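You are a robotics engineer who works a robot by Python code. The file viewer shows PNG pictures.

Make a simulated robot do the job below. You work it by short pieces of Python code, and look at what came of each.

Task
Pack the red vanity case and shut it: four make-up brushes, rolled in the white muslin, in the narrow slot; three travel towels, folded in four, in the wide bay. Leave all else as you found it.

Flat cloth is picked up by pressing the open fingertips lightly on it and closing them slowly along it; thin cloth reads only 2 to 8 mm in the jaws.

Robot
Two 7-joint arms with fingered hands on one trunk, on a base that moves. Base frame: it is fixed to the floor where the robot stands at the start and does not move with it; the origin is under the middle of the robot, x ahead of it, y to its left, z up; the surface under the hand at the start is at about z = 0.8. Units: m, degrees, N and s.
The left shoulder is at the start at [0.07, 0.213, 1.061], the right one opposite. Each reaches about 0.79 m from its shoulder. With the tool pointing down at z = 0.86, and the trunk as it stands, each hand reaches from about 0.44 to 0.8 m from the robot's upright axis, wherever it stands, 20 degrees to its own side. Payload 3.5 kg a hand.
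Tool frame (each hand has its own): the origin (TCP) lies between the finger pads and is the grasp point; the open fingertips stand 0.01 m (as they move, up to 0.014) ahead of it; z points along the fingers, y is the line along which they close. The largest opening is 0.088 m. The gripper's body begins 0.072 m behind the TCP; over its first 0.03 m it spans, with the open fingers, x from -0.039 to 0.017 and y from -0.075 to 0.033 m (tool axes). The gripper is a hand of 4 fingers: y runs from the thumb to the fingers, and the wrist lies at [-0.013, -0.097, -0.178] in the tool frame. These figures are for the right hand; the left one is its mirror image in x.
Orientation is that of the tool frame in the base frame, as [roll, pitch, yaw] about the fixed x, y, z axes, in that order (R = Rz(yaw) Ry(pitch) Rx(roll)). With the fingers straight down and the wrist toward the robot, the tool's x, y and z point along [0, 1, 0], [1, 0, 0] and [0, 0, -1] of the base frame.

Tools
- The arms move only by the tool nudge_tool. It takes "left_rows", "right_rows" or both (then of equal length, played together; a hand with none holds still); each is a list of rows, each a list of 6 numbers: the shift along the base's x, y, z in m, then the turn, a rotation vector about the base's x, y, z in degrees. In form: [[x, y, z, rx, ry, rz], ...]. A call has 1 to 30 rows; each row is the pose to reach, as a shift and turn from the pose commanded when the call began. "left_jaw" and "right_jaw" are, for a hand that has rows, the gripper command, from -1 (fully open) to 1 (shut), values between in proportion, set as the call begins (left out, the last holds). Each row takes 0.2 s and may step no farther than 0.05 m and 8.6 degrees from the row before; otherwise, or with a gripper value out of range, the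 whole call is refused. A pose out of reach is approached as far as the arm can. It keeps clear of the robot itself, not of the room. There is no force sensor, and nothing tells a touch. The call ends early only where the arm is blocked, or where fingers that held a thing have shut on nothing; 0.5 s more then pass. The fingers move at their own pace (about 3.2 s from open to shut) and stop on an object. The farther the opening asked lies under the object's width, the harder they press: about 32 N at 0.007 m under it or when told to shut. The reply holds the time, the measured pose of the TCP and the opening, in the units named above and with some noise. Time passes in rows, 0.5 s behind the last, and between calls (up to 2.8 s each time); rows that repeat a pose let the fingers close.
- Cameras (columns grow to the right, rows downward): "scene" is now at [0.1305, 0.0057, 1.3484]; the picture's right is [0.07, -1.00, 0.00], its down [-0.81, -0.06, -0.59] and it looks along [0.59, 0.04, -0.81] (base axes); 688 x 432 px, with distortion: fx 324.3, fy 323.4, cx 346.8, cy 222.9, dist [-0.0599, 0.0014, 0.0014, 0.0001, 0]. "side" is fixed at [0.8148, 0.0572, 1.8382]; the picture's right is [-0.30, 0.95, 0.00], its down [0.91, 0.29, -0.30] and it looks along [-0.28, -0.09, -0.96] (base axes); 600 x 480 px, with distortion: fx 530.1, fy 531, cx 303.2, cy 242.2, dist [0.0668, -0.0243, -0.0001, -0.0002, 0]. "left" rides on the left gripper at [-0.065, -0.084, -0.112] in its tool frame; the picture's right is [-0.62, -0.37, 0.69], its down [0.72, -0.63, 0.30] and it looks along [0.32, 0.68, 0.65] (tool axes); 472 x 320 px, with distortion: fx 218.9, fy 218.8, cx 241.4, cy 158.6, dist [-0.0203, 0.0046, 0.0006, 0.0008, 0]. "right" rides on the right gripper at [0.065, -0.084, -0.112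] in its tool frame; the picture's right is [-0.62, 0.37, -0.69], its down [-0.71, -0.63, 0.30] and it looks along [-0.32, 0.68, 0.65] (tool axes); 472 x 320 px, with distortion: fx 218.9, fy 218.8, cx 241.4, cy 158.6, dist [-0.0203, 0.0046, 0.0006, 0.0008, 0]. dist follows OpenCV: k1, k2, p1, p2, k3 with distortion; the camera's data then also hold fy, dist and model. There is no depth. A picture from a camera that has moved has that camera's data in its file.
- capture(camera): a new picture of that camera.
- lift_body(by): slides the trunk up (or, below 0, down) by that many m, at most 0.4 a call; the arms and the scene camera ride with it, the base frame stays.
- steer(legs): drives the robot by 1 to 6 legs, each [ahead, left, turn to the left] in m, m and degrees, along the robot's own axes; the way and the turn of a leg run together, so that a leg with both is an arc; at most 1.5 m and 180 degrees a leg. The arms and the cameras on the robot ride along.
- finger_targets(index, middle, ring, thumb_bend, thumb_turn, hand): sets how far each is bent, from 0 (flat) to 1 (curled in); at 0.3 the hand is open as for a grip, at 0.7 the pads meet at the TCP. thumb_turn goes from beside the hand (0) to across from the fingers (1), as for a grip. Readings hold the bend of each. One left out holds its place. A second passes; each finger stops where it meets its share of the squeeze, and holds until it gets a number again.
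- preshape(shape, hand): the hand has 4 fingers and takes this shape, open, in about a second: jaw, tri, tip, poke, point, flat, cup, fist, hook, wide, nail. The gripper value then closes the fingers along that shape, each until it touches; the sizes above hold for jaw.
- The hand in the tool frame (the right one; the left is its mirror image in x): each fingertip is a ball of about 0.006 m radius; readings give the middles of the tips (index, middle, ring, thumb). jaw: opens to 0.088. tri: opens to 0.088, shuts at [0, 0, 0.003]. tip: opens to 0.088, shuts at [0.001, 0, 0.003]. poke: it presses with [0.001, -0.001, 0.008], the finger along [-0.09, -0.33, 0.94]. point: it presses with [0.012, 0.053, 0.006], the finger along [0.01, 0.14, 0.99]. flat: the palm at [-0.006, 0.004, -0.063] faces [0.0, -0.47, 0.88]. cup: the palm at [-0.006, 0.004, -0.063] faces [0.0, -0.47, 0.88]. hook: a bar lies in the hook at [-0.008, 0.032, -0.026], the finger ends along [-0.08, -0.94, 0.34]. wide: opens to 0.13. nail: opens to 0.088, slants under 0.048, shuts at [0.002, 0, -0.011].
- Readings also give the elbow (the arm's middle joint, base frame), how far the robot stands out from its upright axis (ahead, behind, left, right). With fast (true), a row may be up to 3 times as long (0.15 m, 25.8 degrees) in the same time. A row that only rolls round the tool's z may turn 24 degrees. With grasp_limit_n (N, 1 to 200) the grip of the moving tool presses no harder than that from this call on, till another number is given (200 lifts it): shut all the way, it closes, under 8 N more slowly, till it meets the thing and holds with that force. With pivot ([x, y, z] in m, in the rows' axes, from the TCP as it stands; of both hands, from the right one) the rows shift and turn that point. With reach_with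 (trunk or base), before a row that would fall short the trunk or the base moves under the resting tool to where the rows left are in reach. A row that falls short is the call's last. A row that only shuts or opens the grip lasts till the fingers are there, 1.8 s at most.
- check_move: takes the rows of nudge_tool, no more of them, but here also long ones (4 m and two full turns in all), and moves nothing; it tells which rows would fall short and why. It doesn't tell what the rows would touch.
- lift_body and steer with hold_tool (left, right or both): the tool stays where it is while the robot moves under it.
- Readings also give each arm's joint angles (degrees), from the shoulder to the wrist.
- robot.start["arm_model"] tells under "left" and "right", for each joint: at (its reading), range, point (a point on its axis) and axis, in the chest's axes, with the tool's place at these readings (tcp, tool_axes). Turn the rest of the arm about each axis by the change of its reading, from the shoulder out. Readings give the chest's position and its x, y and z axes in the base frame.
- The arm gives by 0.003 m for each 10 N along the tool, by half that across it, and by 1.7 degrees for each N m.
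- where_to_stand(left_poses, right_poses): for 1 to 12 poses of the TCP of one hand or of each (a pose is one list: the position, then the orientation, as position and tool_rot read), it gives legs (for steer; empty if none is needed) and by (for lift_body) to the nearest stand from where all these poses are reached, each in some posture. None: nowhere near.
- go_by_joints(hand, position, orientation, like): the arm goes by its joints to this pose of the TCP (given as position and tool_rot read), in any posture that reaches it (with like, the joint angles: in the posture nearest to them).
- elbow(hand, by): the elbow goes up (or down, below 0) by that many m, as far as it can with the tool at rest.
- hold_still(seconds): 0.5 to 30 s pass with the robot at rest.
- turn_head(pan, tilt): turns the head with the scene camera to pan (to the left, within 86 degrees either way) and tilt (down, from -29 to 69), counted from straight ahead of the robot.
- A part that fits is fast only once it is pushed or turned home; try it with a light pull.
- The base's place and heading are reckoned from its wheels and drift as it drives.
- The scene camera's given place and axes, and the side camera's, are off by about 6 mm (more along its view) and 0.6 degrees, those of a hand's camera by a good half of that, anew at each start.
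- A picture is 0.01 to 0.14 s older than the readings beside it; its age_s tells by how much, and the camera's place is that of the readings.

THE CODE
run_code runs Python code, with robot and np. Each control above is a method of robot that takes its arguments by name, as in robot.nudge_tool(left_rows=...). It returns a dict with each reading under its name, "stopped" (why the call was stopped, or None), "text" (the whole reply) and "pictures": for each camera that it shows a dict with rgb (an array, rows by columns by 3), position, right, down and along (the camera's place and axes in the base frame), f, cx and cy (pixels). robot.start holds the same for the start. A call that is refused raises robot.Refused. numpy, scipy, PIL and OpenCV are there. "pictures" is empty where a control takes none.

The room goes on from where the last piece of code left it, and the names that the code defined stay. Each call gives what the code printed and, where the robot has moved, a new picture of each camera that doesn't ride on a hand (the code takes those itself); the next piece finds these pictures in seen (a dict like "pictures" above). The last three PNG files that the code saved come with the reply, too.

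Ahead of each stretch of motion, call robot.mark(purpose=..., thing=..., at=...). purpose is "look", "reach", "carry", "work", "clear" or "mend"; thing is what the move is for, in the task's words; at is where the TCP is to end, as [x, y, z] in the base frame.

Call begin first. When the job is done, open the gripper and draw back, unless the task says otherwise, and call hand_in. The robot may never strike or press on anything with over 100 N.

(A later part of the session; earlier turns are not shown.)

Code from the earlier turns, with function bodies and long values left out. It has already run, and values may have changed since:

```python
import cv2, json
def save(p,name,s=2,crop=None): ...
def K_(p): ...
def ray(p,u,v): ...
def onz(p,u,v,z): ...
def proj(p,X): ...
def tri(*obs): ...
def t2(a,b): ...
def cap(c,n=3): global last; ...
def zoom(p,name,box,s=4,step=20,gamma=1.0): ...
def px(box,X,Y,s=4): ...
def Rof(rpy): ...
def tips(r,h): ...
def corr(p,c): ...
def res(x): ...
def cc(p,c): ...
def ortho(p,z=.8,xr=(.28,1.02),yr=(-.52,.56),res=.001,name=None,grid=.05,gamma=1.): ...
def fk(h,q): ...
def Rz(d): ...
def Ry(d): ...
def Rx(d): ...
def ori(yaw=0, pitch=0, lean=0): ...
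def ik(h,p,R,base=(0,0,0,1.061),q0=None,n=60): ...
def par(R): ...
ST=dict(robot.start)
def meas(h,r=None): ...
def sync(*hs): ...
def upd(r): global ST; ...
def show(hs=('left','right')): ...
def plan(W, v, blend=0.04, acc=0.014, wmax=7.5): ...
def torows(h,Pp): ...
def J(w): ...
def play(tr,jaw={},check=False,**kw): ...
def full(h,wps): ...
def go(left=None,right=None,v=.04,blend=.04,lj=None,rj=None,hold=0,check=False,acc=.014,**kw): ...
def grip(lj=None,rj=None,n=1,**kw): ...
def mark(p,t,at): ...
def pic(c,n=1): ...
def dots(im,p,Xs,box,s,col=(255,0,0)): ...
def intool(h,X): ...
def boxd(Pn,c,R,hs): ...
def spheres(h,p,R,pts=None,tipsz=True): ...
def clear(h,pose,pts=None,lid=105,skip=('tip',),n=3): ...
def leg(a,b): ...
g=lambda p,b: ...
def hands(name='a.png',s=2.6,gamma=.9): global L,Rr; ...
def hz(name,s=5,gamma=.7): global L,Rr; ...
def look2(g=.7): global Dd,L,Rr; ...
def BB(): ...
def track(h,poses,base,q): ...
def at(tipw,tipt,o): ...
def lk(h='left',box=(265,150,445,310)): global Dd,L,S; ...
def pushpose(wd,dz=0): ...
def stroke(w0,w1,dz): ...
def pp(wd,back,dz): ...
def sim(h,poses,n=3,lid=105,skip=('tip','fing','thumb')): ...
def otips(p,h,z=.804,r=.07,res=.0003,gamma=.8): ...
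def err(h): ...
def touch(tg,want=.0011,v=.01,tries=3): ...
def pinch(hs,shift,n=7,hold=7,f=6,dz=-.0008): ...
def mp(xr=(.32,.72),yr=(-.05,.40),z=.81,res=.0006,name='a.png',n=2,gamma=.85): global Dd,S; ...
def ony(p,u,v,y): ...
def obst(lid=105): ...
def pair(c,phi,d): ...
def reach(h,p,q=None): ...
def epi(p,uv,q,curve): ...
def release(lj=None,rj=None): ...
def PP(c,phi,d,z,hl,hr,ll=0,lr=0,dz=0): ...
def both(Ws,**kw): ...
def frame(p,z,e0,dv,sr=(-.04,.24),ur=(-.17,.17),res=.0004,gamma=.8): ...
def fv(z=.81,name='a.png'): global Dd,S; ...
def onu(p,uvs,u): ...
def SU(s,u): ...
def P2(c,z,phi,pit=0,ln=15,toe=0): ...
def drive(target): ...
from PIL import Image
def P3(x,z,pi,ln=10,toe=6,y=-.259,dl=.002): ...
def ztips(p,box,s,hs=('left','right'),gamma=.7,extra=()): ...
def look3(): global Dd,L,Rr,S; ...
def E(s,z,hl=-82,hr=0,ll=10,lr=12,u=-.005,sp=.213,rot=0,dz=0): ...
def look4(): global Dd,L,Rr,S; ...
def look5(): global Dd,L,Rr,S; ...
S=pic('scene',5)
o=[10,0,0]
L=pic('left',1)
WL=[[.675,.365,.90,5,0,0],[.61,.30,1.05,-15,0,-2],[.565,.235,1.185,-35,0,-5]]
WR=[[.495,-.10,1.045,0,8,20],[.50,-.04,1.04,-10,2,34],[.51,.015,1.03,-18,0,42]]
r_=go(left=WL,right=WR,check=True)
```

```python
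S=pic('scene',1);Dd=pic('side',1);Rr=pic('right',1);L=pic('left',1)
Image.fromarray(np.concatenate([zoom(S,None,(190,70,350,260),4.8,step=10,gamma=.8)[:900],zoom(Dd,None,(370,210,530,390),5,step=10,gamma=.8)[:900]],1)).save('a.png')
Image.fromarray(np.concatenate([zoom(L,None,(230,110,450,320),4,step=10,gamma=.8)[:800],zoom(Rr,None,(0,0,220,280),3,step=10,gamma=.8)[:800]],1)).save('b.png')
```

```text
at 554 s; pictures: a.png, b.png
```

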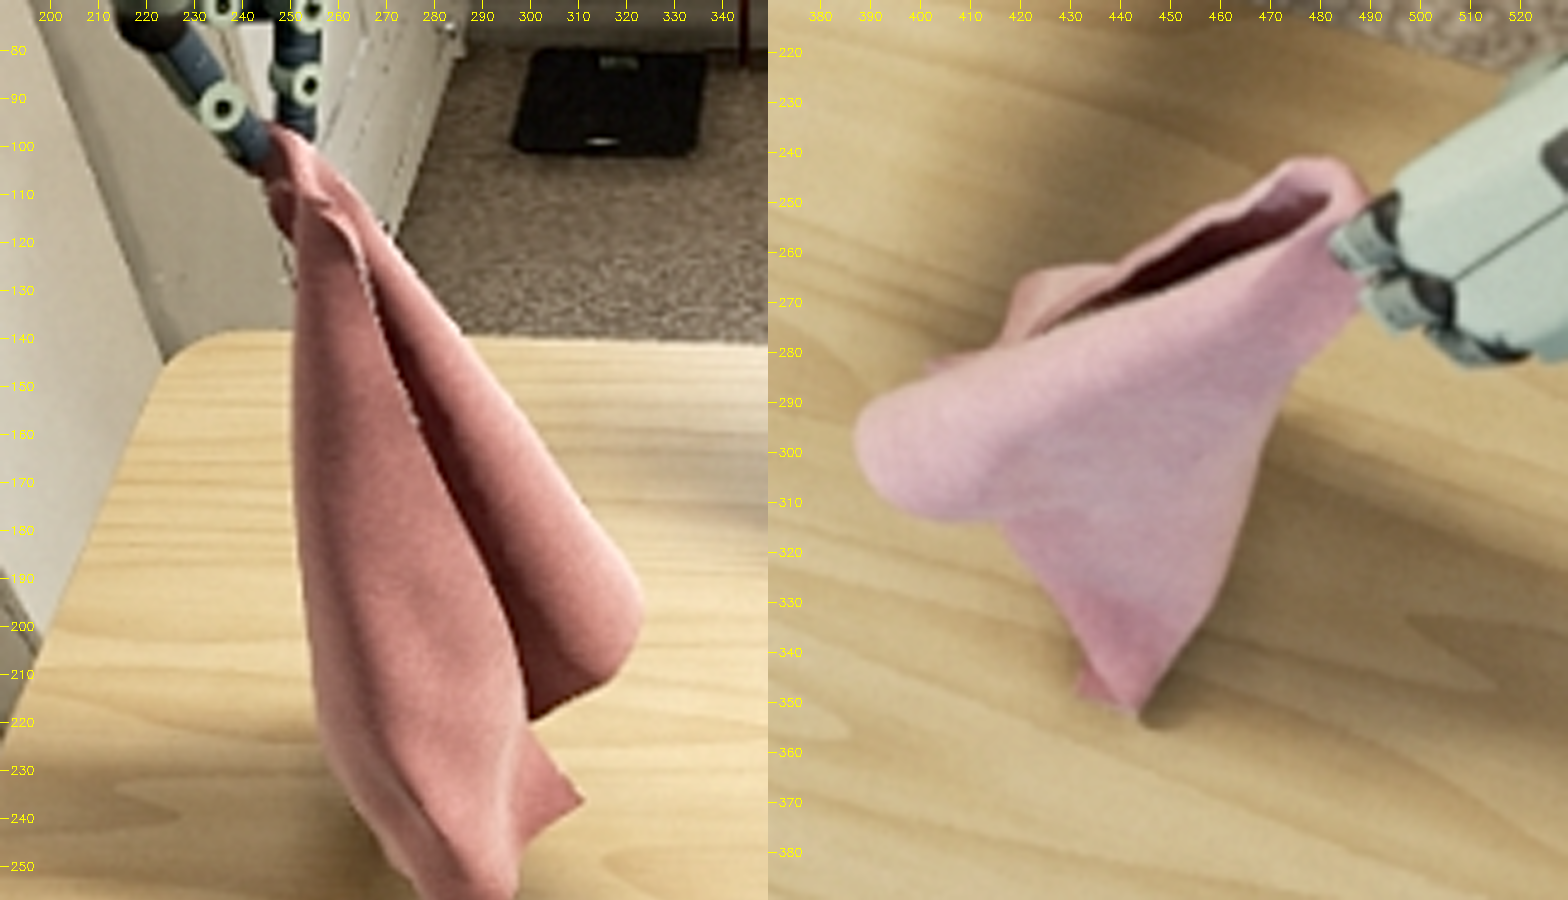

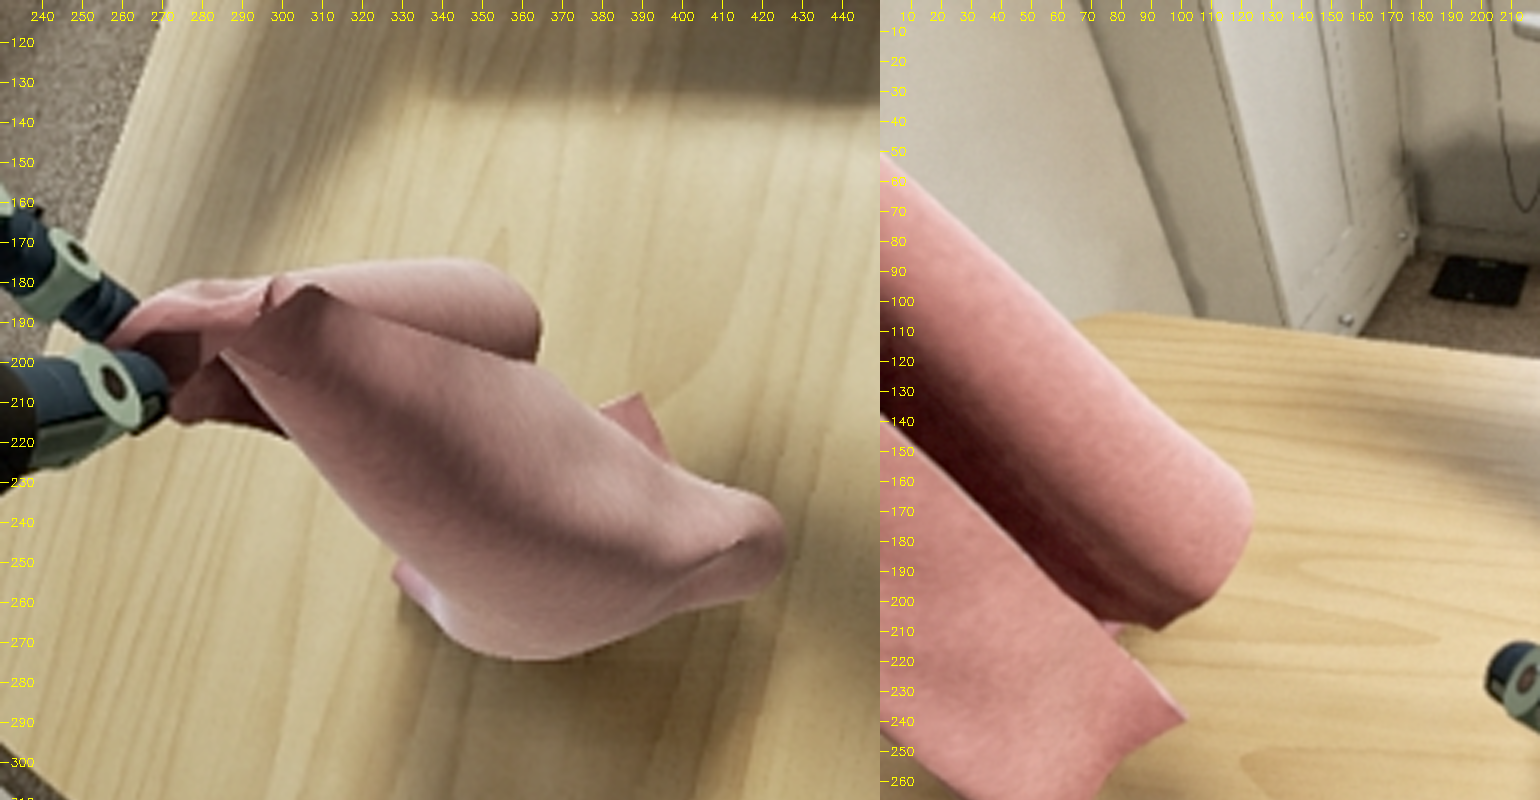

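```python
P0=meas('left')[:3]
def T3(n,*o):
    X,e=tri(*o);print(n,X,e,'dist',np.linalg.norm(X-P0).round(3));return X
T3('A',(S,262.5,116.5),(L,307,181))
T3('P',(S,311,236),(Rr,101,239),(L,389,208),(Dd,401,284))
T3('Q',(Dd,443,353),(L,328,253))
T3('lobe',(S,323,198),(Rr,123,168),(Dd,387,298))
T3('lobe low',(Rr,92,209),(S,299,220))
T3('near lobe',(S,290,260),(L,425,243),(Dd,421,264))
S=pic('scene',3);L=pic('left',3);Dd=pic('side',3);Rr=pic('right',3)
Image.fromarray(np.concatenate([zoom(S,None,(230,80,290,150),12,step=10,gamma=.7),zoom(L,None,(245,160,335,230),12,step=10,gamma=.7)],1)).save('a.png')
Image.fromarray(np.concatenate([zoom(S,None,(240,170,335,275),8,step=10,gamma=.7),zoom(Rr,None,(0,150,140,320),5,step=10,gamma=.7)[:840]],1)).save('b.png')
zoom(Dd,'c.png',(380,230,500,365),8,step=10,gamma=1.2);
```

```text
A [0.5411 0.213  1.1629] [0.0007, 0.0007] dist 0.039
P [0.5439 0.1717 0.8631] [0.0018, 0.0028, 0.0006, 0.0009] dist 0.329
Q [0.6364 0.2842 0.8168] [0.0001, 0.0001] dist 0.379
lobe [0.5962 0.1467 0.9377] [0.0051, 0.0051, 0.0007] dist 0.265
lobe low [0.5796 0.2015 0.8703] [0.0015, 0.0015] dist 0.317
near lobe [0.4916 0.2062 0.8505] [0.0042, 0.0025, 0.0066] dist 0.344
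at 554 s; pictures: a.png, b.png, c.png
```

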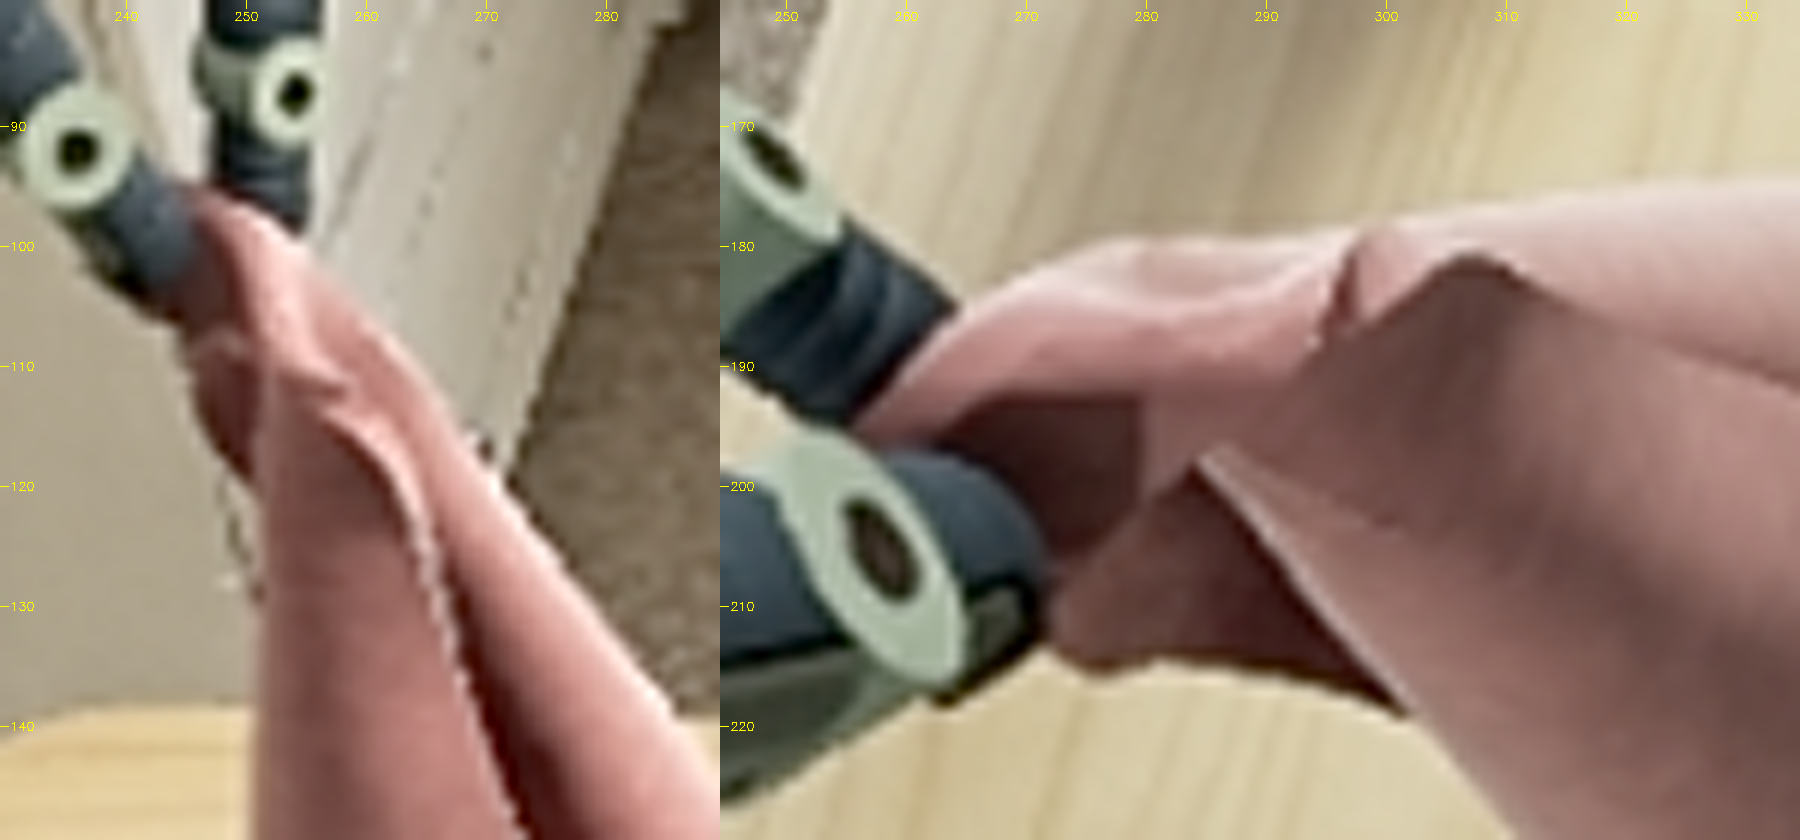

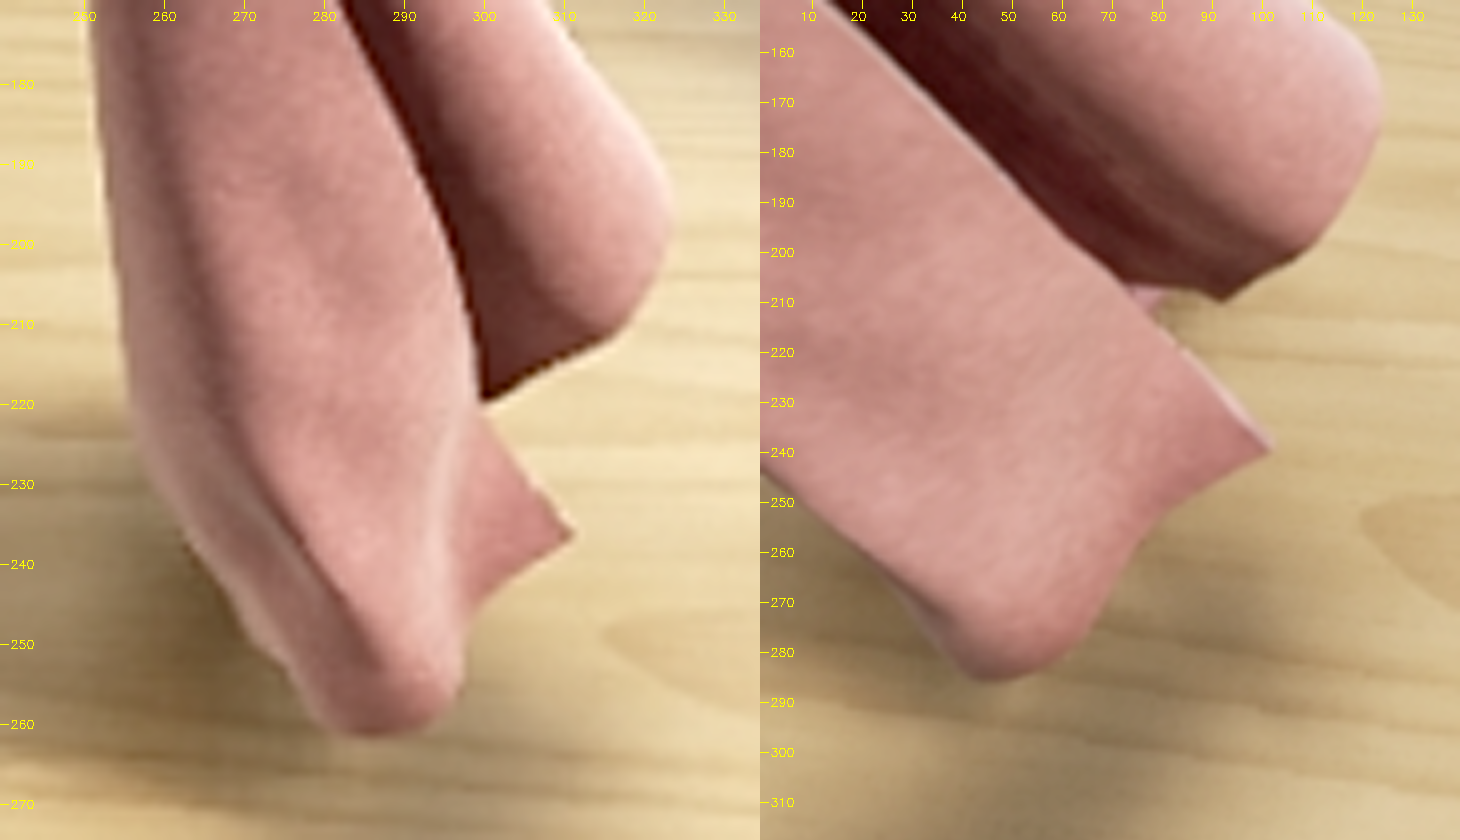

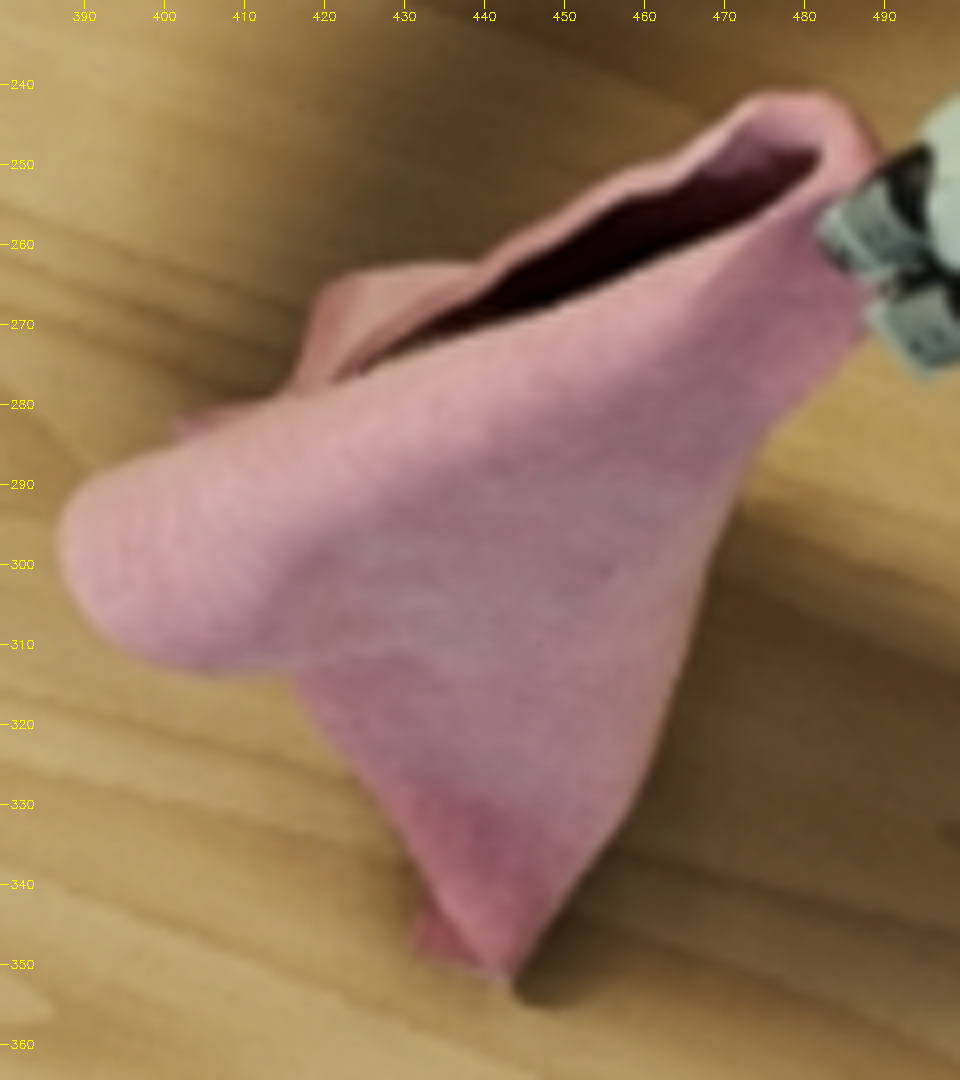

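```python
ims=[]
for cam,box,s in ((S,(220,90,340,270),4.5),(L,(240,140,440,320),4.5),(Rr,(0,60,160,320),3.1)):
    a=zoom(cam,None,box,s,step=20,gamma=.8)
    for uv,c in (((443,353),(255,255,0)),((431,348),(0,255,255)),((417,313),(0,255,0)),((460,330),(0,0,255))):
        for z in (.81,.85,.9,.95,1.0,1.05):
            u,v=proj(cam,np.array([onz(Dd,*uv,z)]))[0];pt=(int((u-box[0]+.5)*s),int((v-box[1]+.5)*s));cv2.circle(a,pt,4,c,-1);cv2.putText(a,'%.2f'%z,(pt[0]+5,pt[1]),0,.35,c,1)
    ims.append(a[:800])
Image.fromarray(np.concatenate(ims,1)).save('a.png')
for z in (.81,.9,.95,1.0): print(z,onz(Dd,443,353,z).round(3),np.linalg.norm(onz(Dd,443,353,z)-P0).round(3),onz(Dd,431,348,z).round(3))
```

```text
0.81 [0.635 0.286 0.81 ] 0.385 [0.633 0.262 0.81 ]
0.9 [0.651 0.266 0.9  ] 0.299 [0.649 0.244 0.9  ]
0.95 [0.659 0.255 0.95 ] 0.254 [0.657 0.234 0.95 ]
1.0 [0.668 0.244 1.   ] 0.212 [0.666 0.224 1.   ]
at 554 s; pictures: a.png
```

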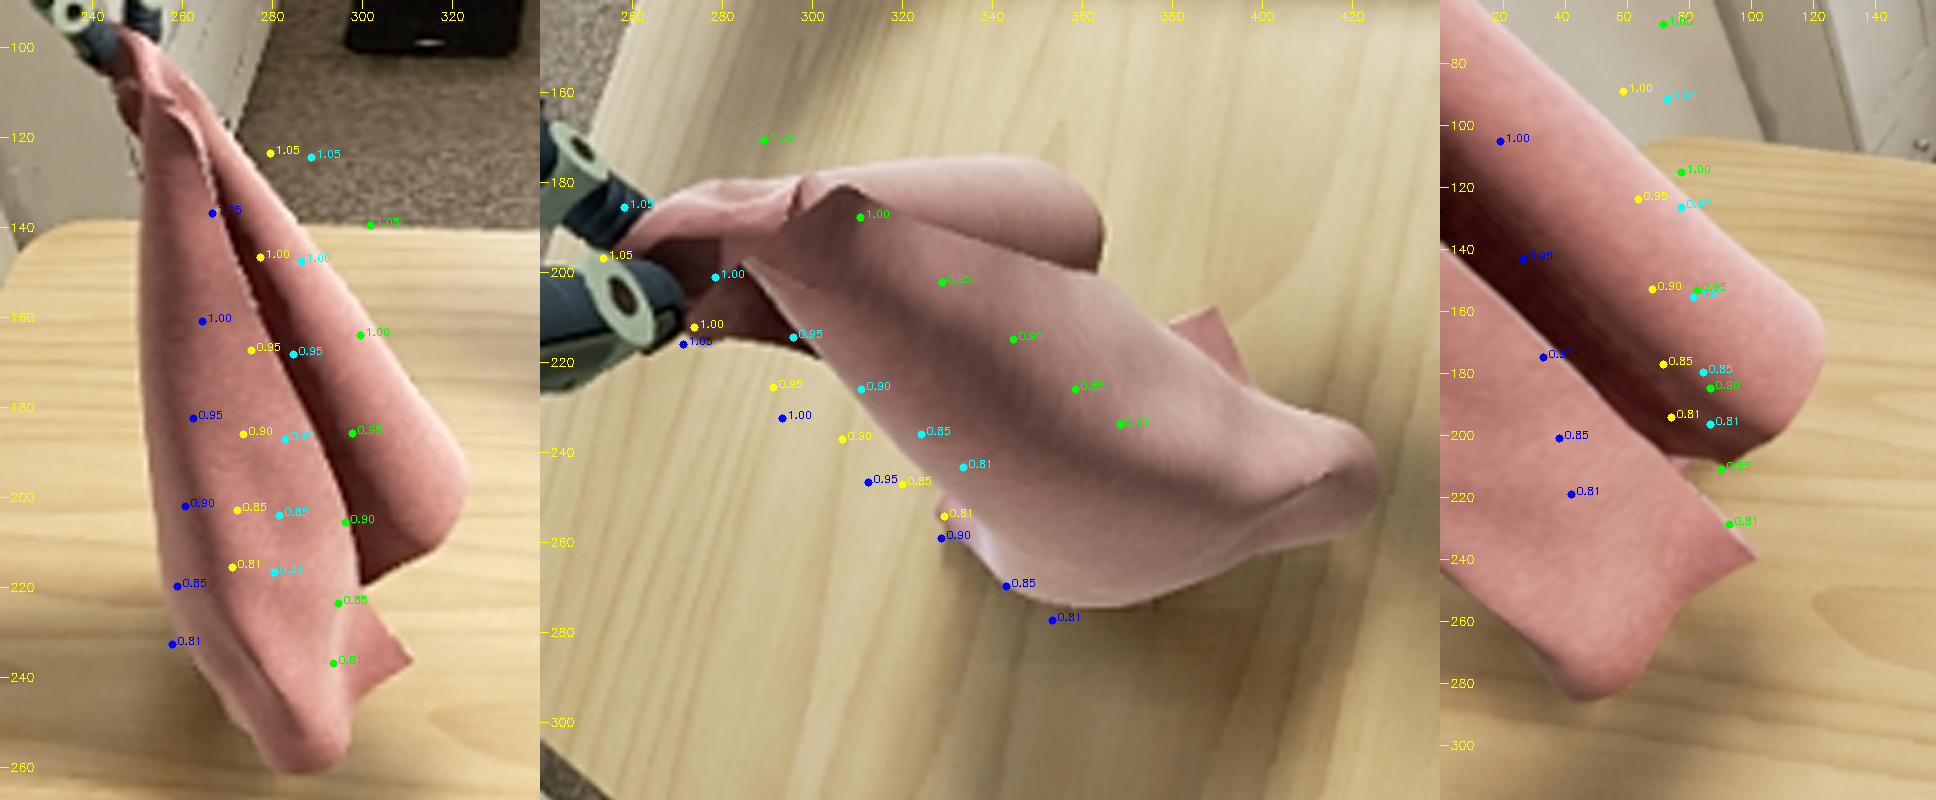

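```python
for p_ in ([.55,.235,1.215,-115,0,0],[.55,.235,1.215,-115,0,15],[.55,.235,1.215,-115,-15,20],[.54,.235,1.215,-120,-10,25],[.53,.235,1.215,-120,0,10]):
    reach('left',p_)
WL=[[.555,.235,1.213,-50,0,0],[.54,.235,1.215,-118,-8,18]]
r_=go(left=WL,check=True)
```

```text
left [0.55, 0.235, 1.215, -115.0, 0.0, 0.0] e 0.0001 [133, 20, 39, 50, -14, -103, -82] [(0.346, 'lid', 'fing'), (0.358, 'table', 'upper')]
left [0.55, 0.235, 1.215, -115.0, 0.0, 15.0] e 0.0 [144, 27, 31, 67, -18, -84, -90] [(0.354, 'lid', 'fing'), (0.358, 'table', 'upper')]
left [0.55, 0.235, 1.215, -115.0, -15.0, 20.0] e 0.0 [137, 37, 41, 69, -24, -81, -84] [(0.358, 'table', 'upper'), (0.362, 'lid', 'fing')]
left [0.54, 0.235, 1.215, -120.0, -10.0, 25.0] e 0.0 [142, 37, 35, 74, -24, -79, -92] [(0.358, 'table', 'upper'), (0.37, 'lid', 'fing')]
left [0.53, 0.235, 1.215, -120.0, 0.0, 10.0] e 0.0 [143, 26, 33, 66, -18, -91, -89] [(0.358, 'table', 'upper'), (0.364, 'lid', 'fing')]
16 rows; every row is in reach
left fingertips at the last pose, as now bent (base frame): [[0.535, 0.231, 1.211], [0.537, 0.246, 1.263], [0.548, 0.243, 1.273], [0.545, 0.241, 1.211]]
at 554 s; pictures: scene, side
```

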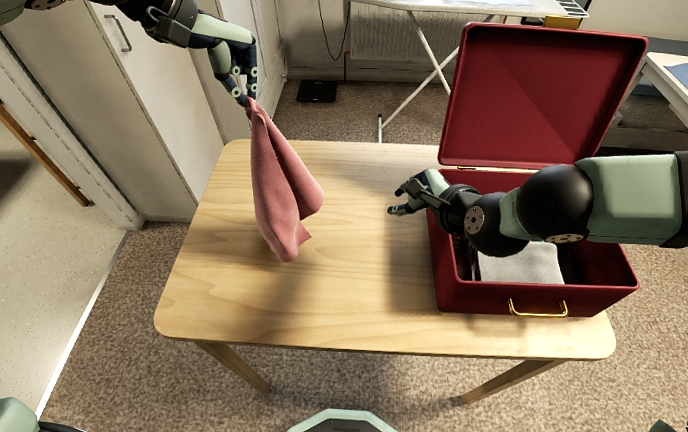

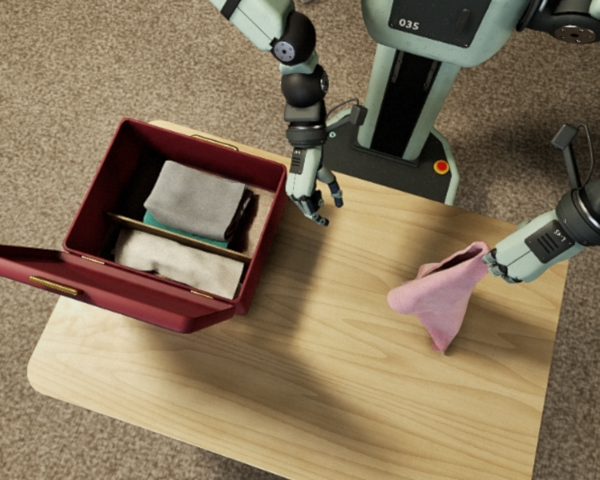

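```python
WL=[[.558,.238,1.218,-50,0,0],[.545,.245,1.218,-112,-5,14],[.545,.245,1.185,-120,-5,15]]
WR=[[.52,.02,1.035,-12,0,43],[.55,.035,1.045,8,0,48],[.56,.045,1.045,14,0,49]]
r_=go(left=WL,right=WR,check=True)
mark('reach','pink travel towel',[.565,.16,1.0])
if 'every row' in r_['text']:
    go(left=WL,right=WR,v=[.035,.035,.012],blend=.02,acc=.006);show()
```

```text
16 rows; every row is in reach
left fingertips at the last pose, as now bent (base frame): [[0.54, 0.241, 1.181], [0.543, 0.253, 1.234], [0.554, 0.248, 1.243], [0.55, 0.252, 1.181]]
right fingertips at the last pose, as now bent (base frame): [[0.578, 0.052, 1.042], [0.565, 0.011, 1.065], [0.566, -0.005, 1.059], [0.54, 0.041, 1.043]]
left at [0.5453 0.2447 1.1859] [-119.9   -4.9   14.9] err [ 0.3 -0.3  0.9] w 0.0 q [141.2, 31.4, 31.3, 70.1, -23.5, -85.4, -90.5]
right at [0.56   0.045  1.0444] [14.   0.2 49. ] err [ 0.   0.  -0.6] w 0.0255 q [119.7, 43.8, 55.6, 107.7, 12.3, -7.5, -13.3]
t 558.2 base [0.0318, 0.0764, 0.2] chest [0.0378, 0.0762, 1.1491] stopped None
at 558 s; pictures: scene, side
```

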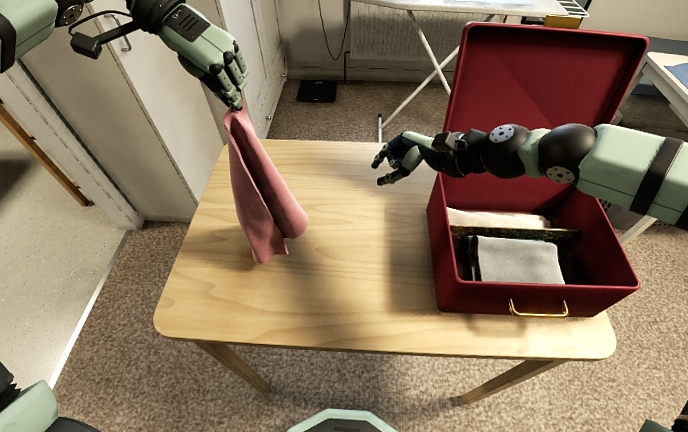

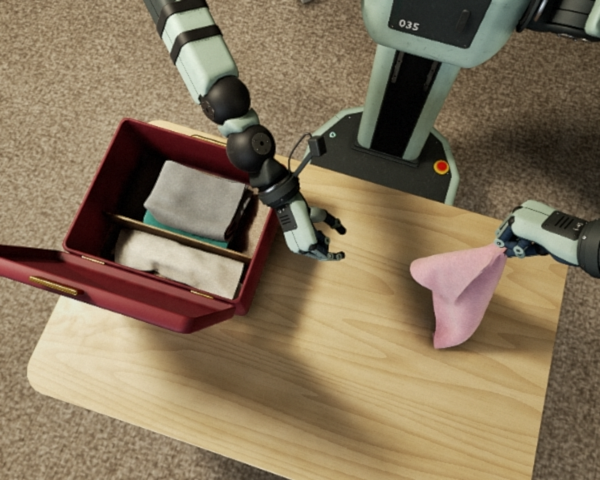

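```python
S=pic('scene',1);Dd=pic('side',1);Rr=pic('right',1);L=pic('left',1)
Image.fromarray(np.concatenate([zoom(S,None,(190,70,370,280),4.3,step=10,gamma=.8)[:900],zoom(Dd,None,(360,190,530,370),5,step=10,gamma=.8)[:900]],1)).save('a.png')
Image.fromarray(np.concatenate([zoom(L,None,(230,60,470,280),3.7,step=10,gamma=.8)[:800],zoom(Rr,None,(0,30,260,300),3,step=10,gamma=.8)[:800]],1)).save('b.png')
```

```text
at 559 s; pictures: a.png, b.png
```

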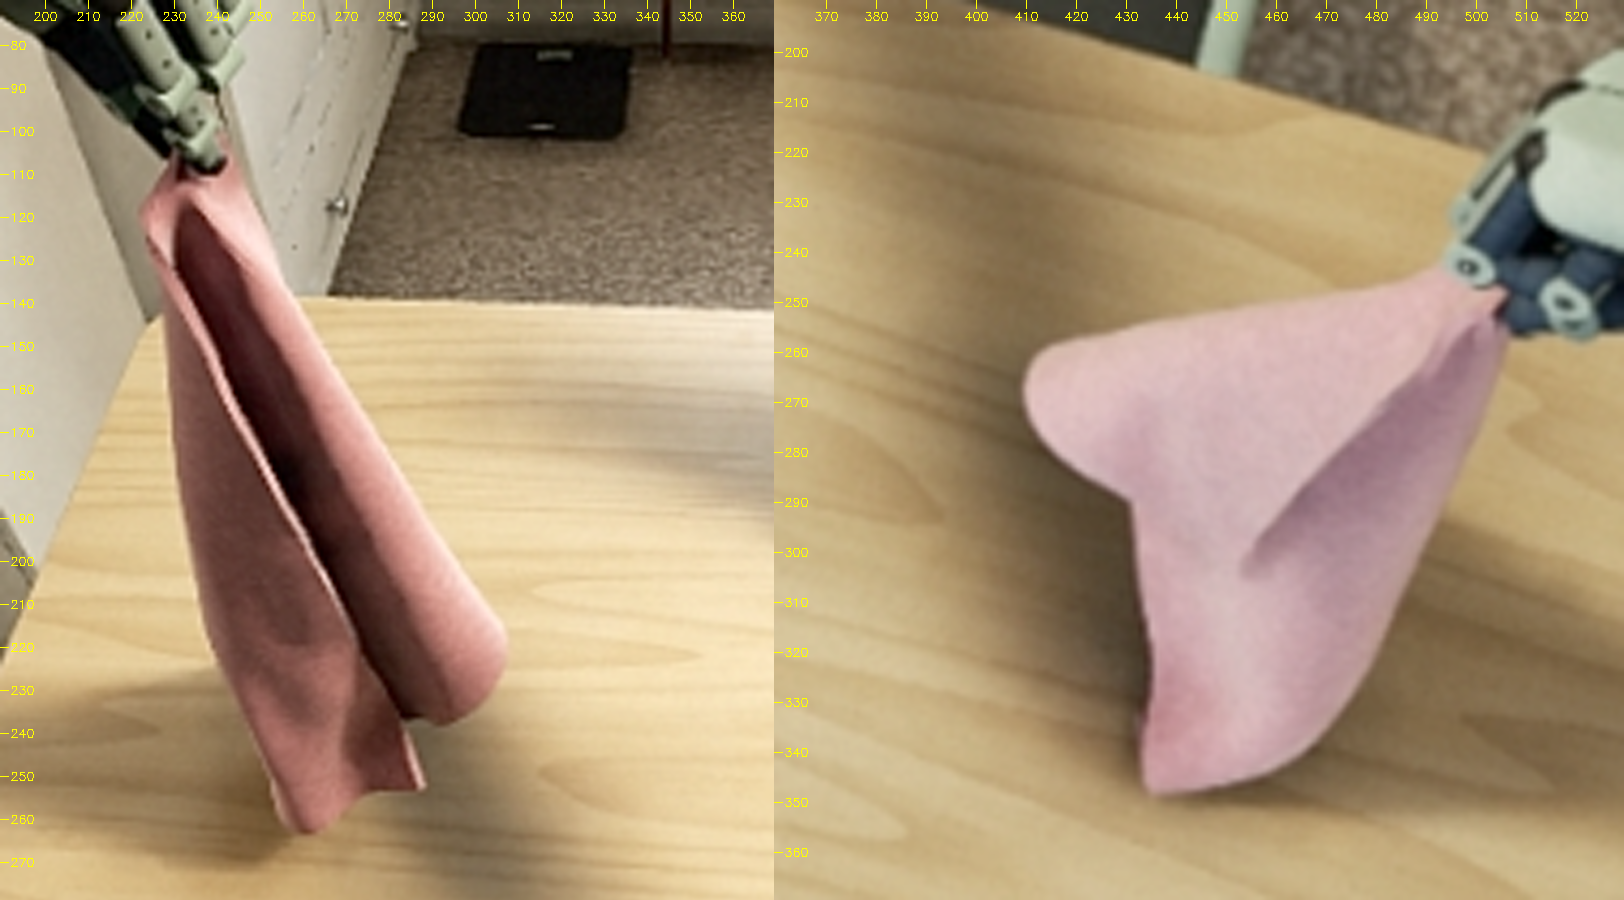

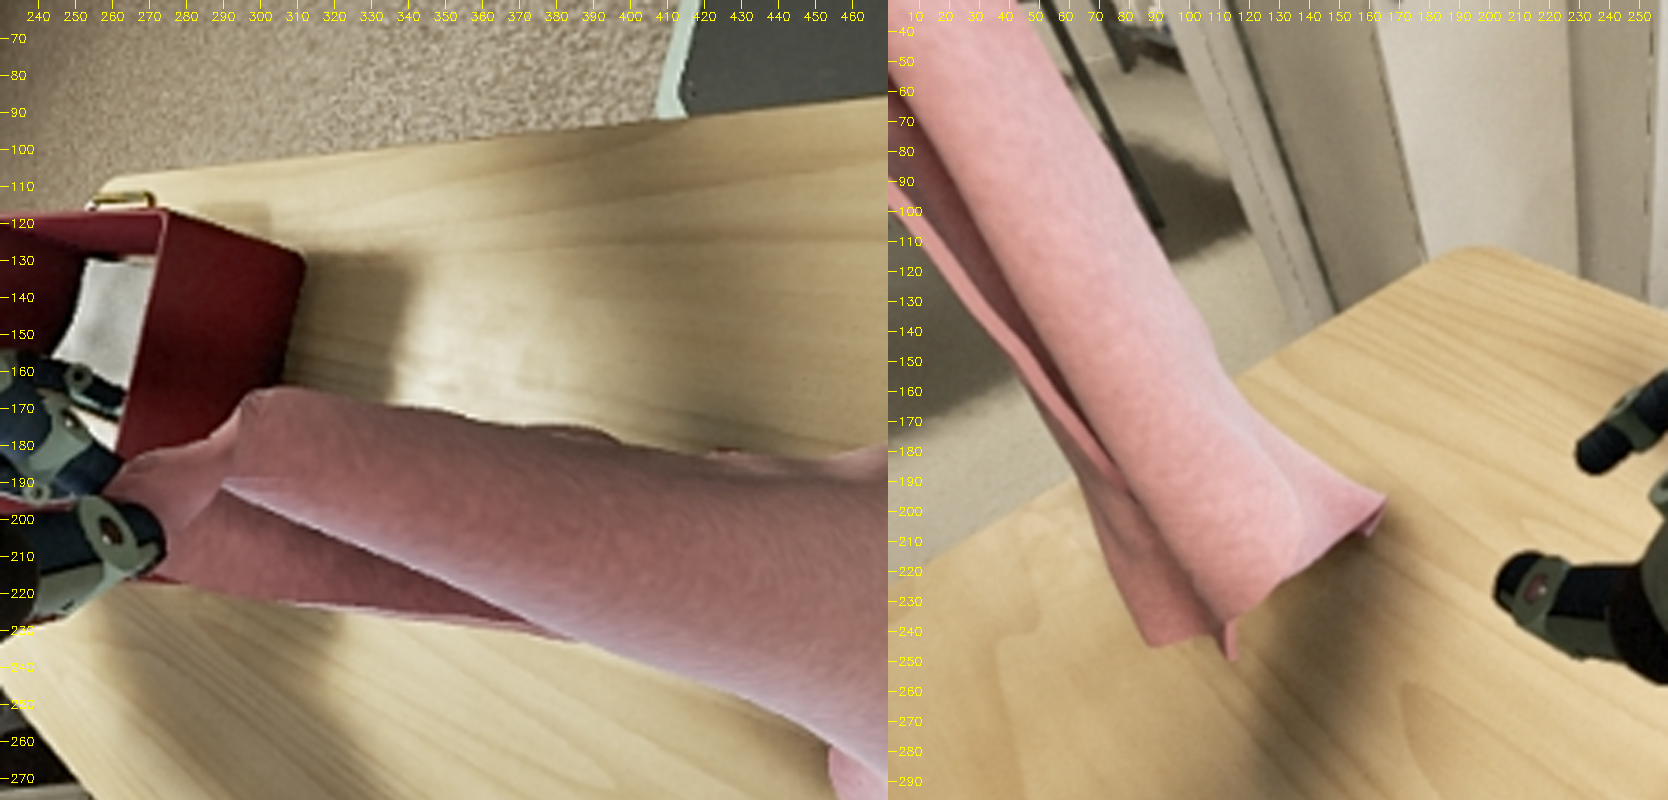

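```python
S=pic('scene',2);Rr=pic('right',2);Dd=pic('side',2);P0=meas('left')[:3]
Image.fromarray(np.concatenate([zoom(S,None,(235,190,315,275),10,step=10,gamma=.7),zoom(Rr,None,(50,160,180,270),7.75,step=10,gamma=.7)[:850]],1)).save('a.png')
Image.fromarray(np.concatenate([zoom(S,None,(210,90,270,160),12,step=10,gamma=.7),zoom(Dd,None,(460,225,530,295),12,step=10,gamma=1.)],1)).save('b.png')
K=T3('P',(S,288,253),(Rr,115,250))
T3('near lobe',(S,261,263),(Rr,88,245))
T3('far',(Dd,434,348),(Rr,165,195))
T3('lobe',(Dd,410,268),(S,307,222))
```

```text
P [0.5024 0.2139 0.8596] [0.0012, 0.0012] dist 0.331
near lobe [0.4834 0.269  0.8438] [0.0024, 0.0024] dist 0.349
far [0.6298 0.269  0.8107] [0.0023, 0.0023] dist 0.385
lobe [0.5313 0.1715 0.9328] [0.0003, 0.0003] dist 0.264
at 559 s; pictures: a.png, b.png
```

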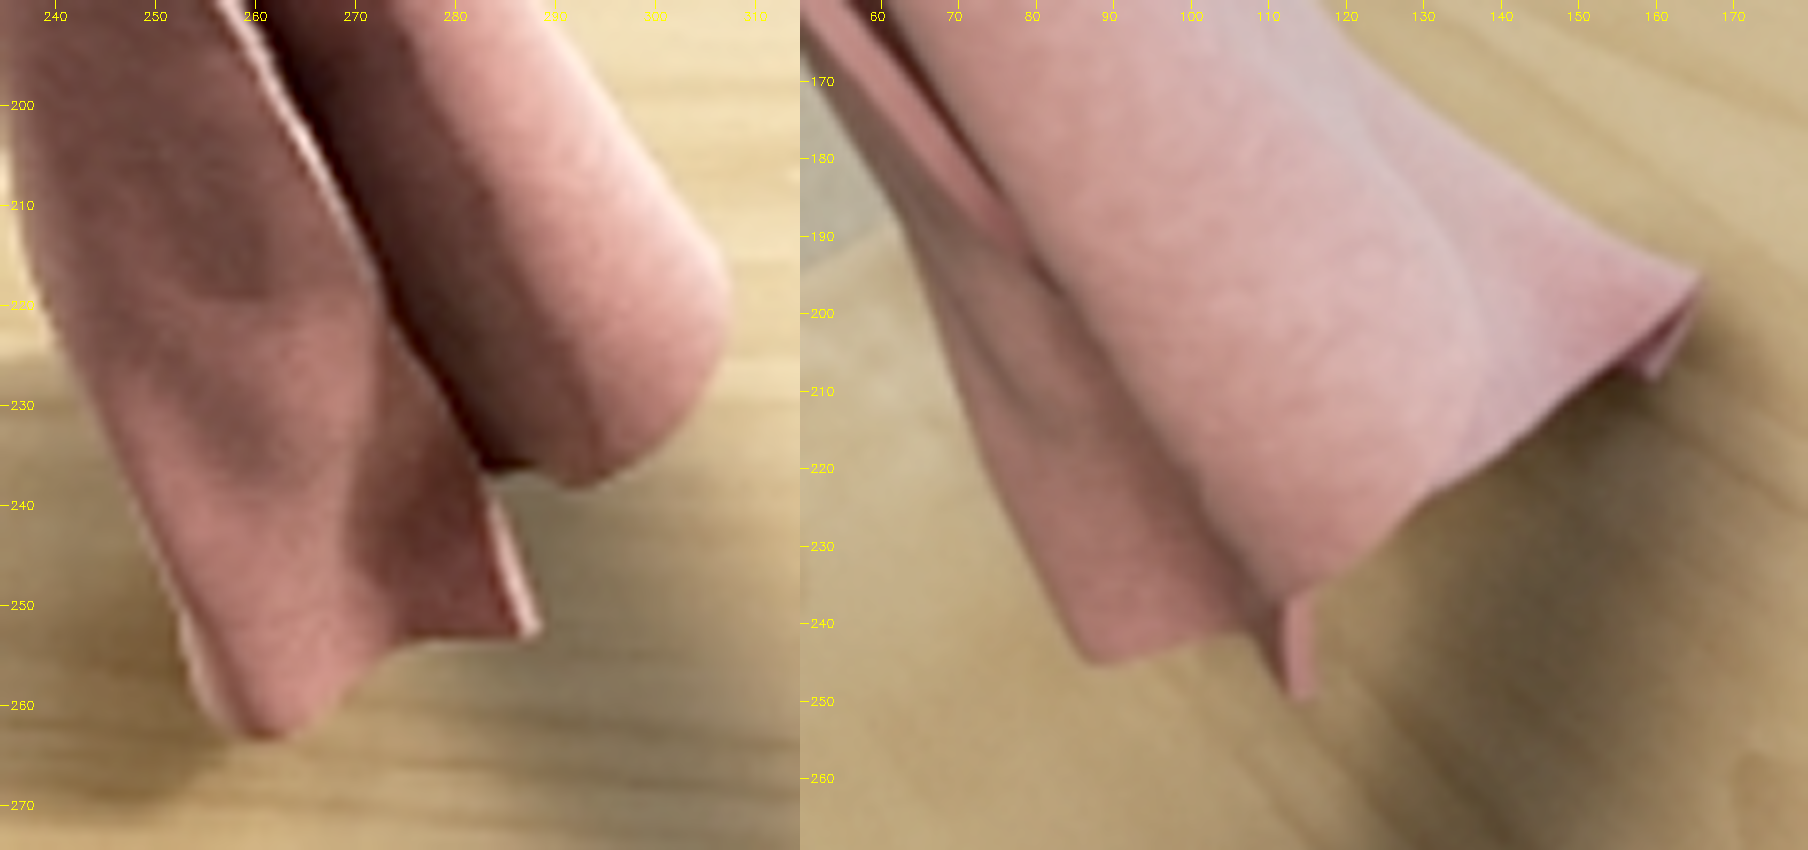

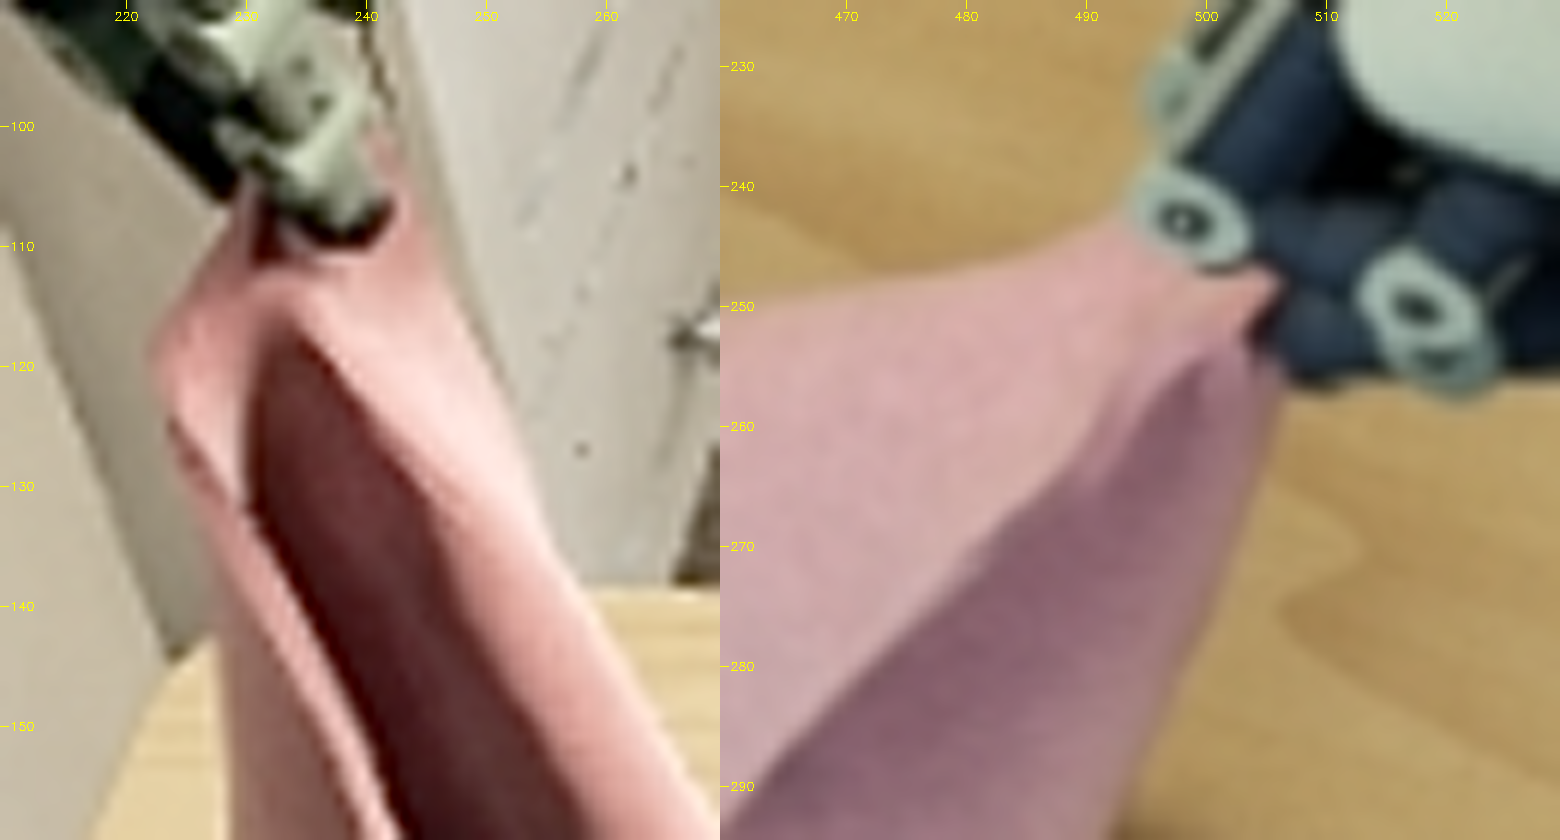

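```python
loR=[(114,250),(110,246),(106,241),(97,243),(88,245)]
print('lo',[epi(S,uv,Rr,loR) for uv in [(283,253),(278,253),(272,255.5),(266,261)]])
upR=[(115,250),(115,238),(100,215),(77,187),(55,158)]
print('up',[epi(S,uv,Rr,upR) for uv in [(285,244),(282,235),(272,218),(260,195)]])
print(Rr['position'])
for hd_,ln in [(-18,55),(-18,70),(-5,55),(-5,68),(5,60)]:
    reach('right',[.505,.225,.87,hd_,0,ln]);Z=ori(hd_,0,ln)[:,2];reach('right',list(np.array([.505,.225,.87])-.05*Z)+[hd_,0,ln])
print()
for p_ in ([.49,.14,1.2,90,0,0],[.49,.14,1.2,125,0,-15],[.47,.16,1.2,125,0,-5],[.42,.21,1.16,100,0,0],[.56,.02,.985,90,0,0],[.44,.17,.824,90,0,0]): reach('right',p_)
```

```text
lo [(array([0.5009, 0.2242, 0.863 ]), 0.0, array([109.1, 244.8])), (array([0.5015, 0.2351, 0.861 ]), 0.0, array([106., 241.])), (array([0.5028, 0.25  , 0.8449]), 0.0014, array([106., 241.])), (array([0.5027, 0.2683, 0.8216]), 0.0002, array([106., 241.]))]
up [(array([0.5119, 0.2192, 0.8803]), 0.0001, array([113.1, 235.1])), (array([0.5139, 0.2209, 0.91  ]), 0.0, array([104.6, 222.1])), (array([0.5154, 0.231 , 0.9621]), 0.0002, array([ 82.3, 193.5])), (array([0.5189, 0.241 , 1.0163]), 0.0036, array([ 55., 158.]))]
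[ 0.49363021 -0.0195533   1.16578917]
right [0.505, 0.225, 0.87, -18.0, 0.0, 55.0] e 0.0 [85, 6, 62, 104, 13, 64, 10] [(0.055, 'table', 'fing'), (0.079, 'lwall', 'fore')]
right [0.492, 0.186, 0.899, -18.0, 0.0, 55.0] e 0.0001 [89, 14, 63, 116, 18, 66, 13] [(0.083, 'table', 'fing'), (0.09, 'lwall', 'fore')]
right [0.505, 0.225, 0.87, -18.0, 0.0, 70.0] e 0.0001 [75, 7, 50, 100, -43, 59, -26] [(0.018, 'lwall', 'fore'), (0.019, 'front', 'fore')]
right [0.49, 0.18, 0.887, -18.0, 0.0, 70.0] e 0.0001 [75, 15, 49, 110, -54, 57, -40] [(0.017, 'front', 'fore'), (0.017, 'lwall', 'fore')]
right [0.505, 0.225, 0.87, -5.0, 0.0, 55.0] e 0.0 [87, 11, 57, 103, -3, 47, -8] [(0.055, 'table', 'fing'), (0.058, 'lwall', 'fore')]
right [0.501, 0.184, 0.899, -5.0, 0.0, 55.0] e 0.0 [92, 19, 56, 113, -3, 47, -8] [(0.059, 'lwall', 'fore'), (0.061, 'front', 'fore')]
right [0.505, 0.225, 0.87, -5.0, 0.0, 68.0] e 0.0 [76, 15, 56, 100, -29, 40, -25] [(0.003, 'front', 'fore'), (0.003, 'lwall', 'fore')]
right [0.501, 0.179, 0.889, -5.0, 0.0, 68.0] e 0.0 [79, 24, 55, 109, -30, 38, -28] [(-0.003, 'lwall', 'fore'), (-0.002, 'front', 'fore')]
right [0.505, 0.225, 0.87, 5.0, 0.0, 60.0] e 0.0001 [84, 16, 56, 99, -14, 30, -19] [(0.022, 'lwall', 'fore'), (0.024, 'front', 'fore')]
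right [0.509, 0.182, 0.895, 5.0, 0.0, 60.0] e 0.0 [88, 24, 56, 106, -13, 28, -19] [(0.018, 'lwall', 'fore'), (0.019, 'front', 'fore')]

right [0.49, 0.14, 1.2, 90.0, 0.0, 0.0] e 0.0001 [143, 9, 56, 77, 14, -59, -64] [(0.288, 'lid', 'flange'), (0.315, 'front', 'upper')]
right [0.49, 0.14, 1.2, 125.0, 0.0, -15.0] e 0.0 [141, 9, 53, 74, -3, -69, -89] [(0.275, 'lid', 'wrist'), (0.311, 'front', 'upper')]
right [0.47, 0.16, 1.2, 125.0, 0.0, -5.0] e 0.0001 [138, 3, 56, 66, -3, -78, -80] [(0.291, 'lid', 'wrist'), (0.308, 'front', 'upper')]
right [0.42, 0.21, 1.16, 100.0, 0.0, 0.0] e 0.0 [142, 4, 63, 86, 11, -51, -62] [(0.314, 'front', 'upper'), (0.315, 'lwall', 'upper')]
right [0.56, 0.02, 0.985, 90.0, 0.0, 0.0] e 0.0001 [125, 19, 37, 85, 5, -44, -86] [(0.101, 'lwall', 'thumb'), (0.118, 'lid', 'flange')]
right [0.44, 0.17, 0.824, 90.0, 0.0, 0.0] e 0.0001 [106, 2, 43, 97, 5, -7, -80] [(0.031, 'table', 'fing'), (0.117, 'lwall', 'fore')]
at 559 s; pictures: none, as the robot has not moved
```

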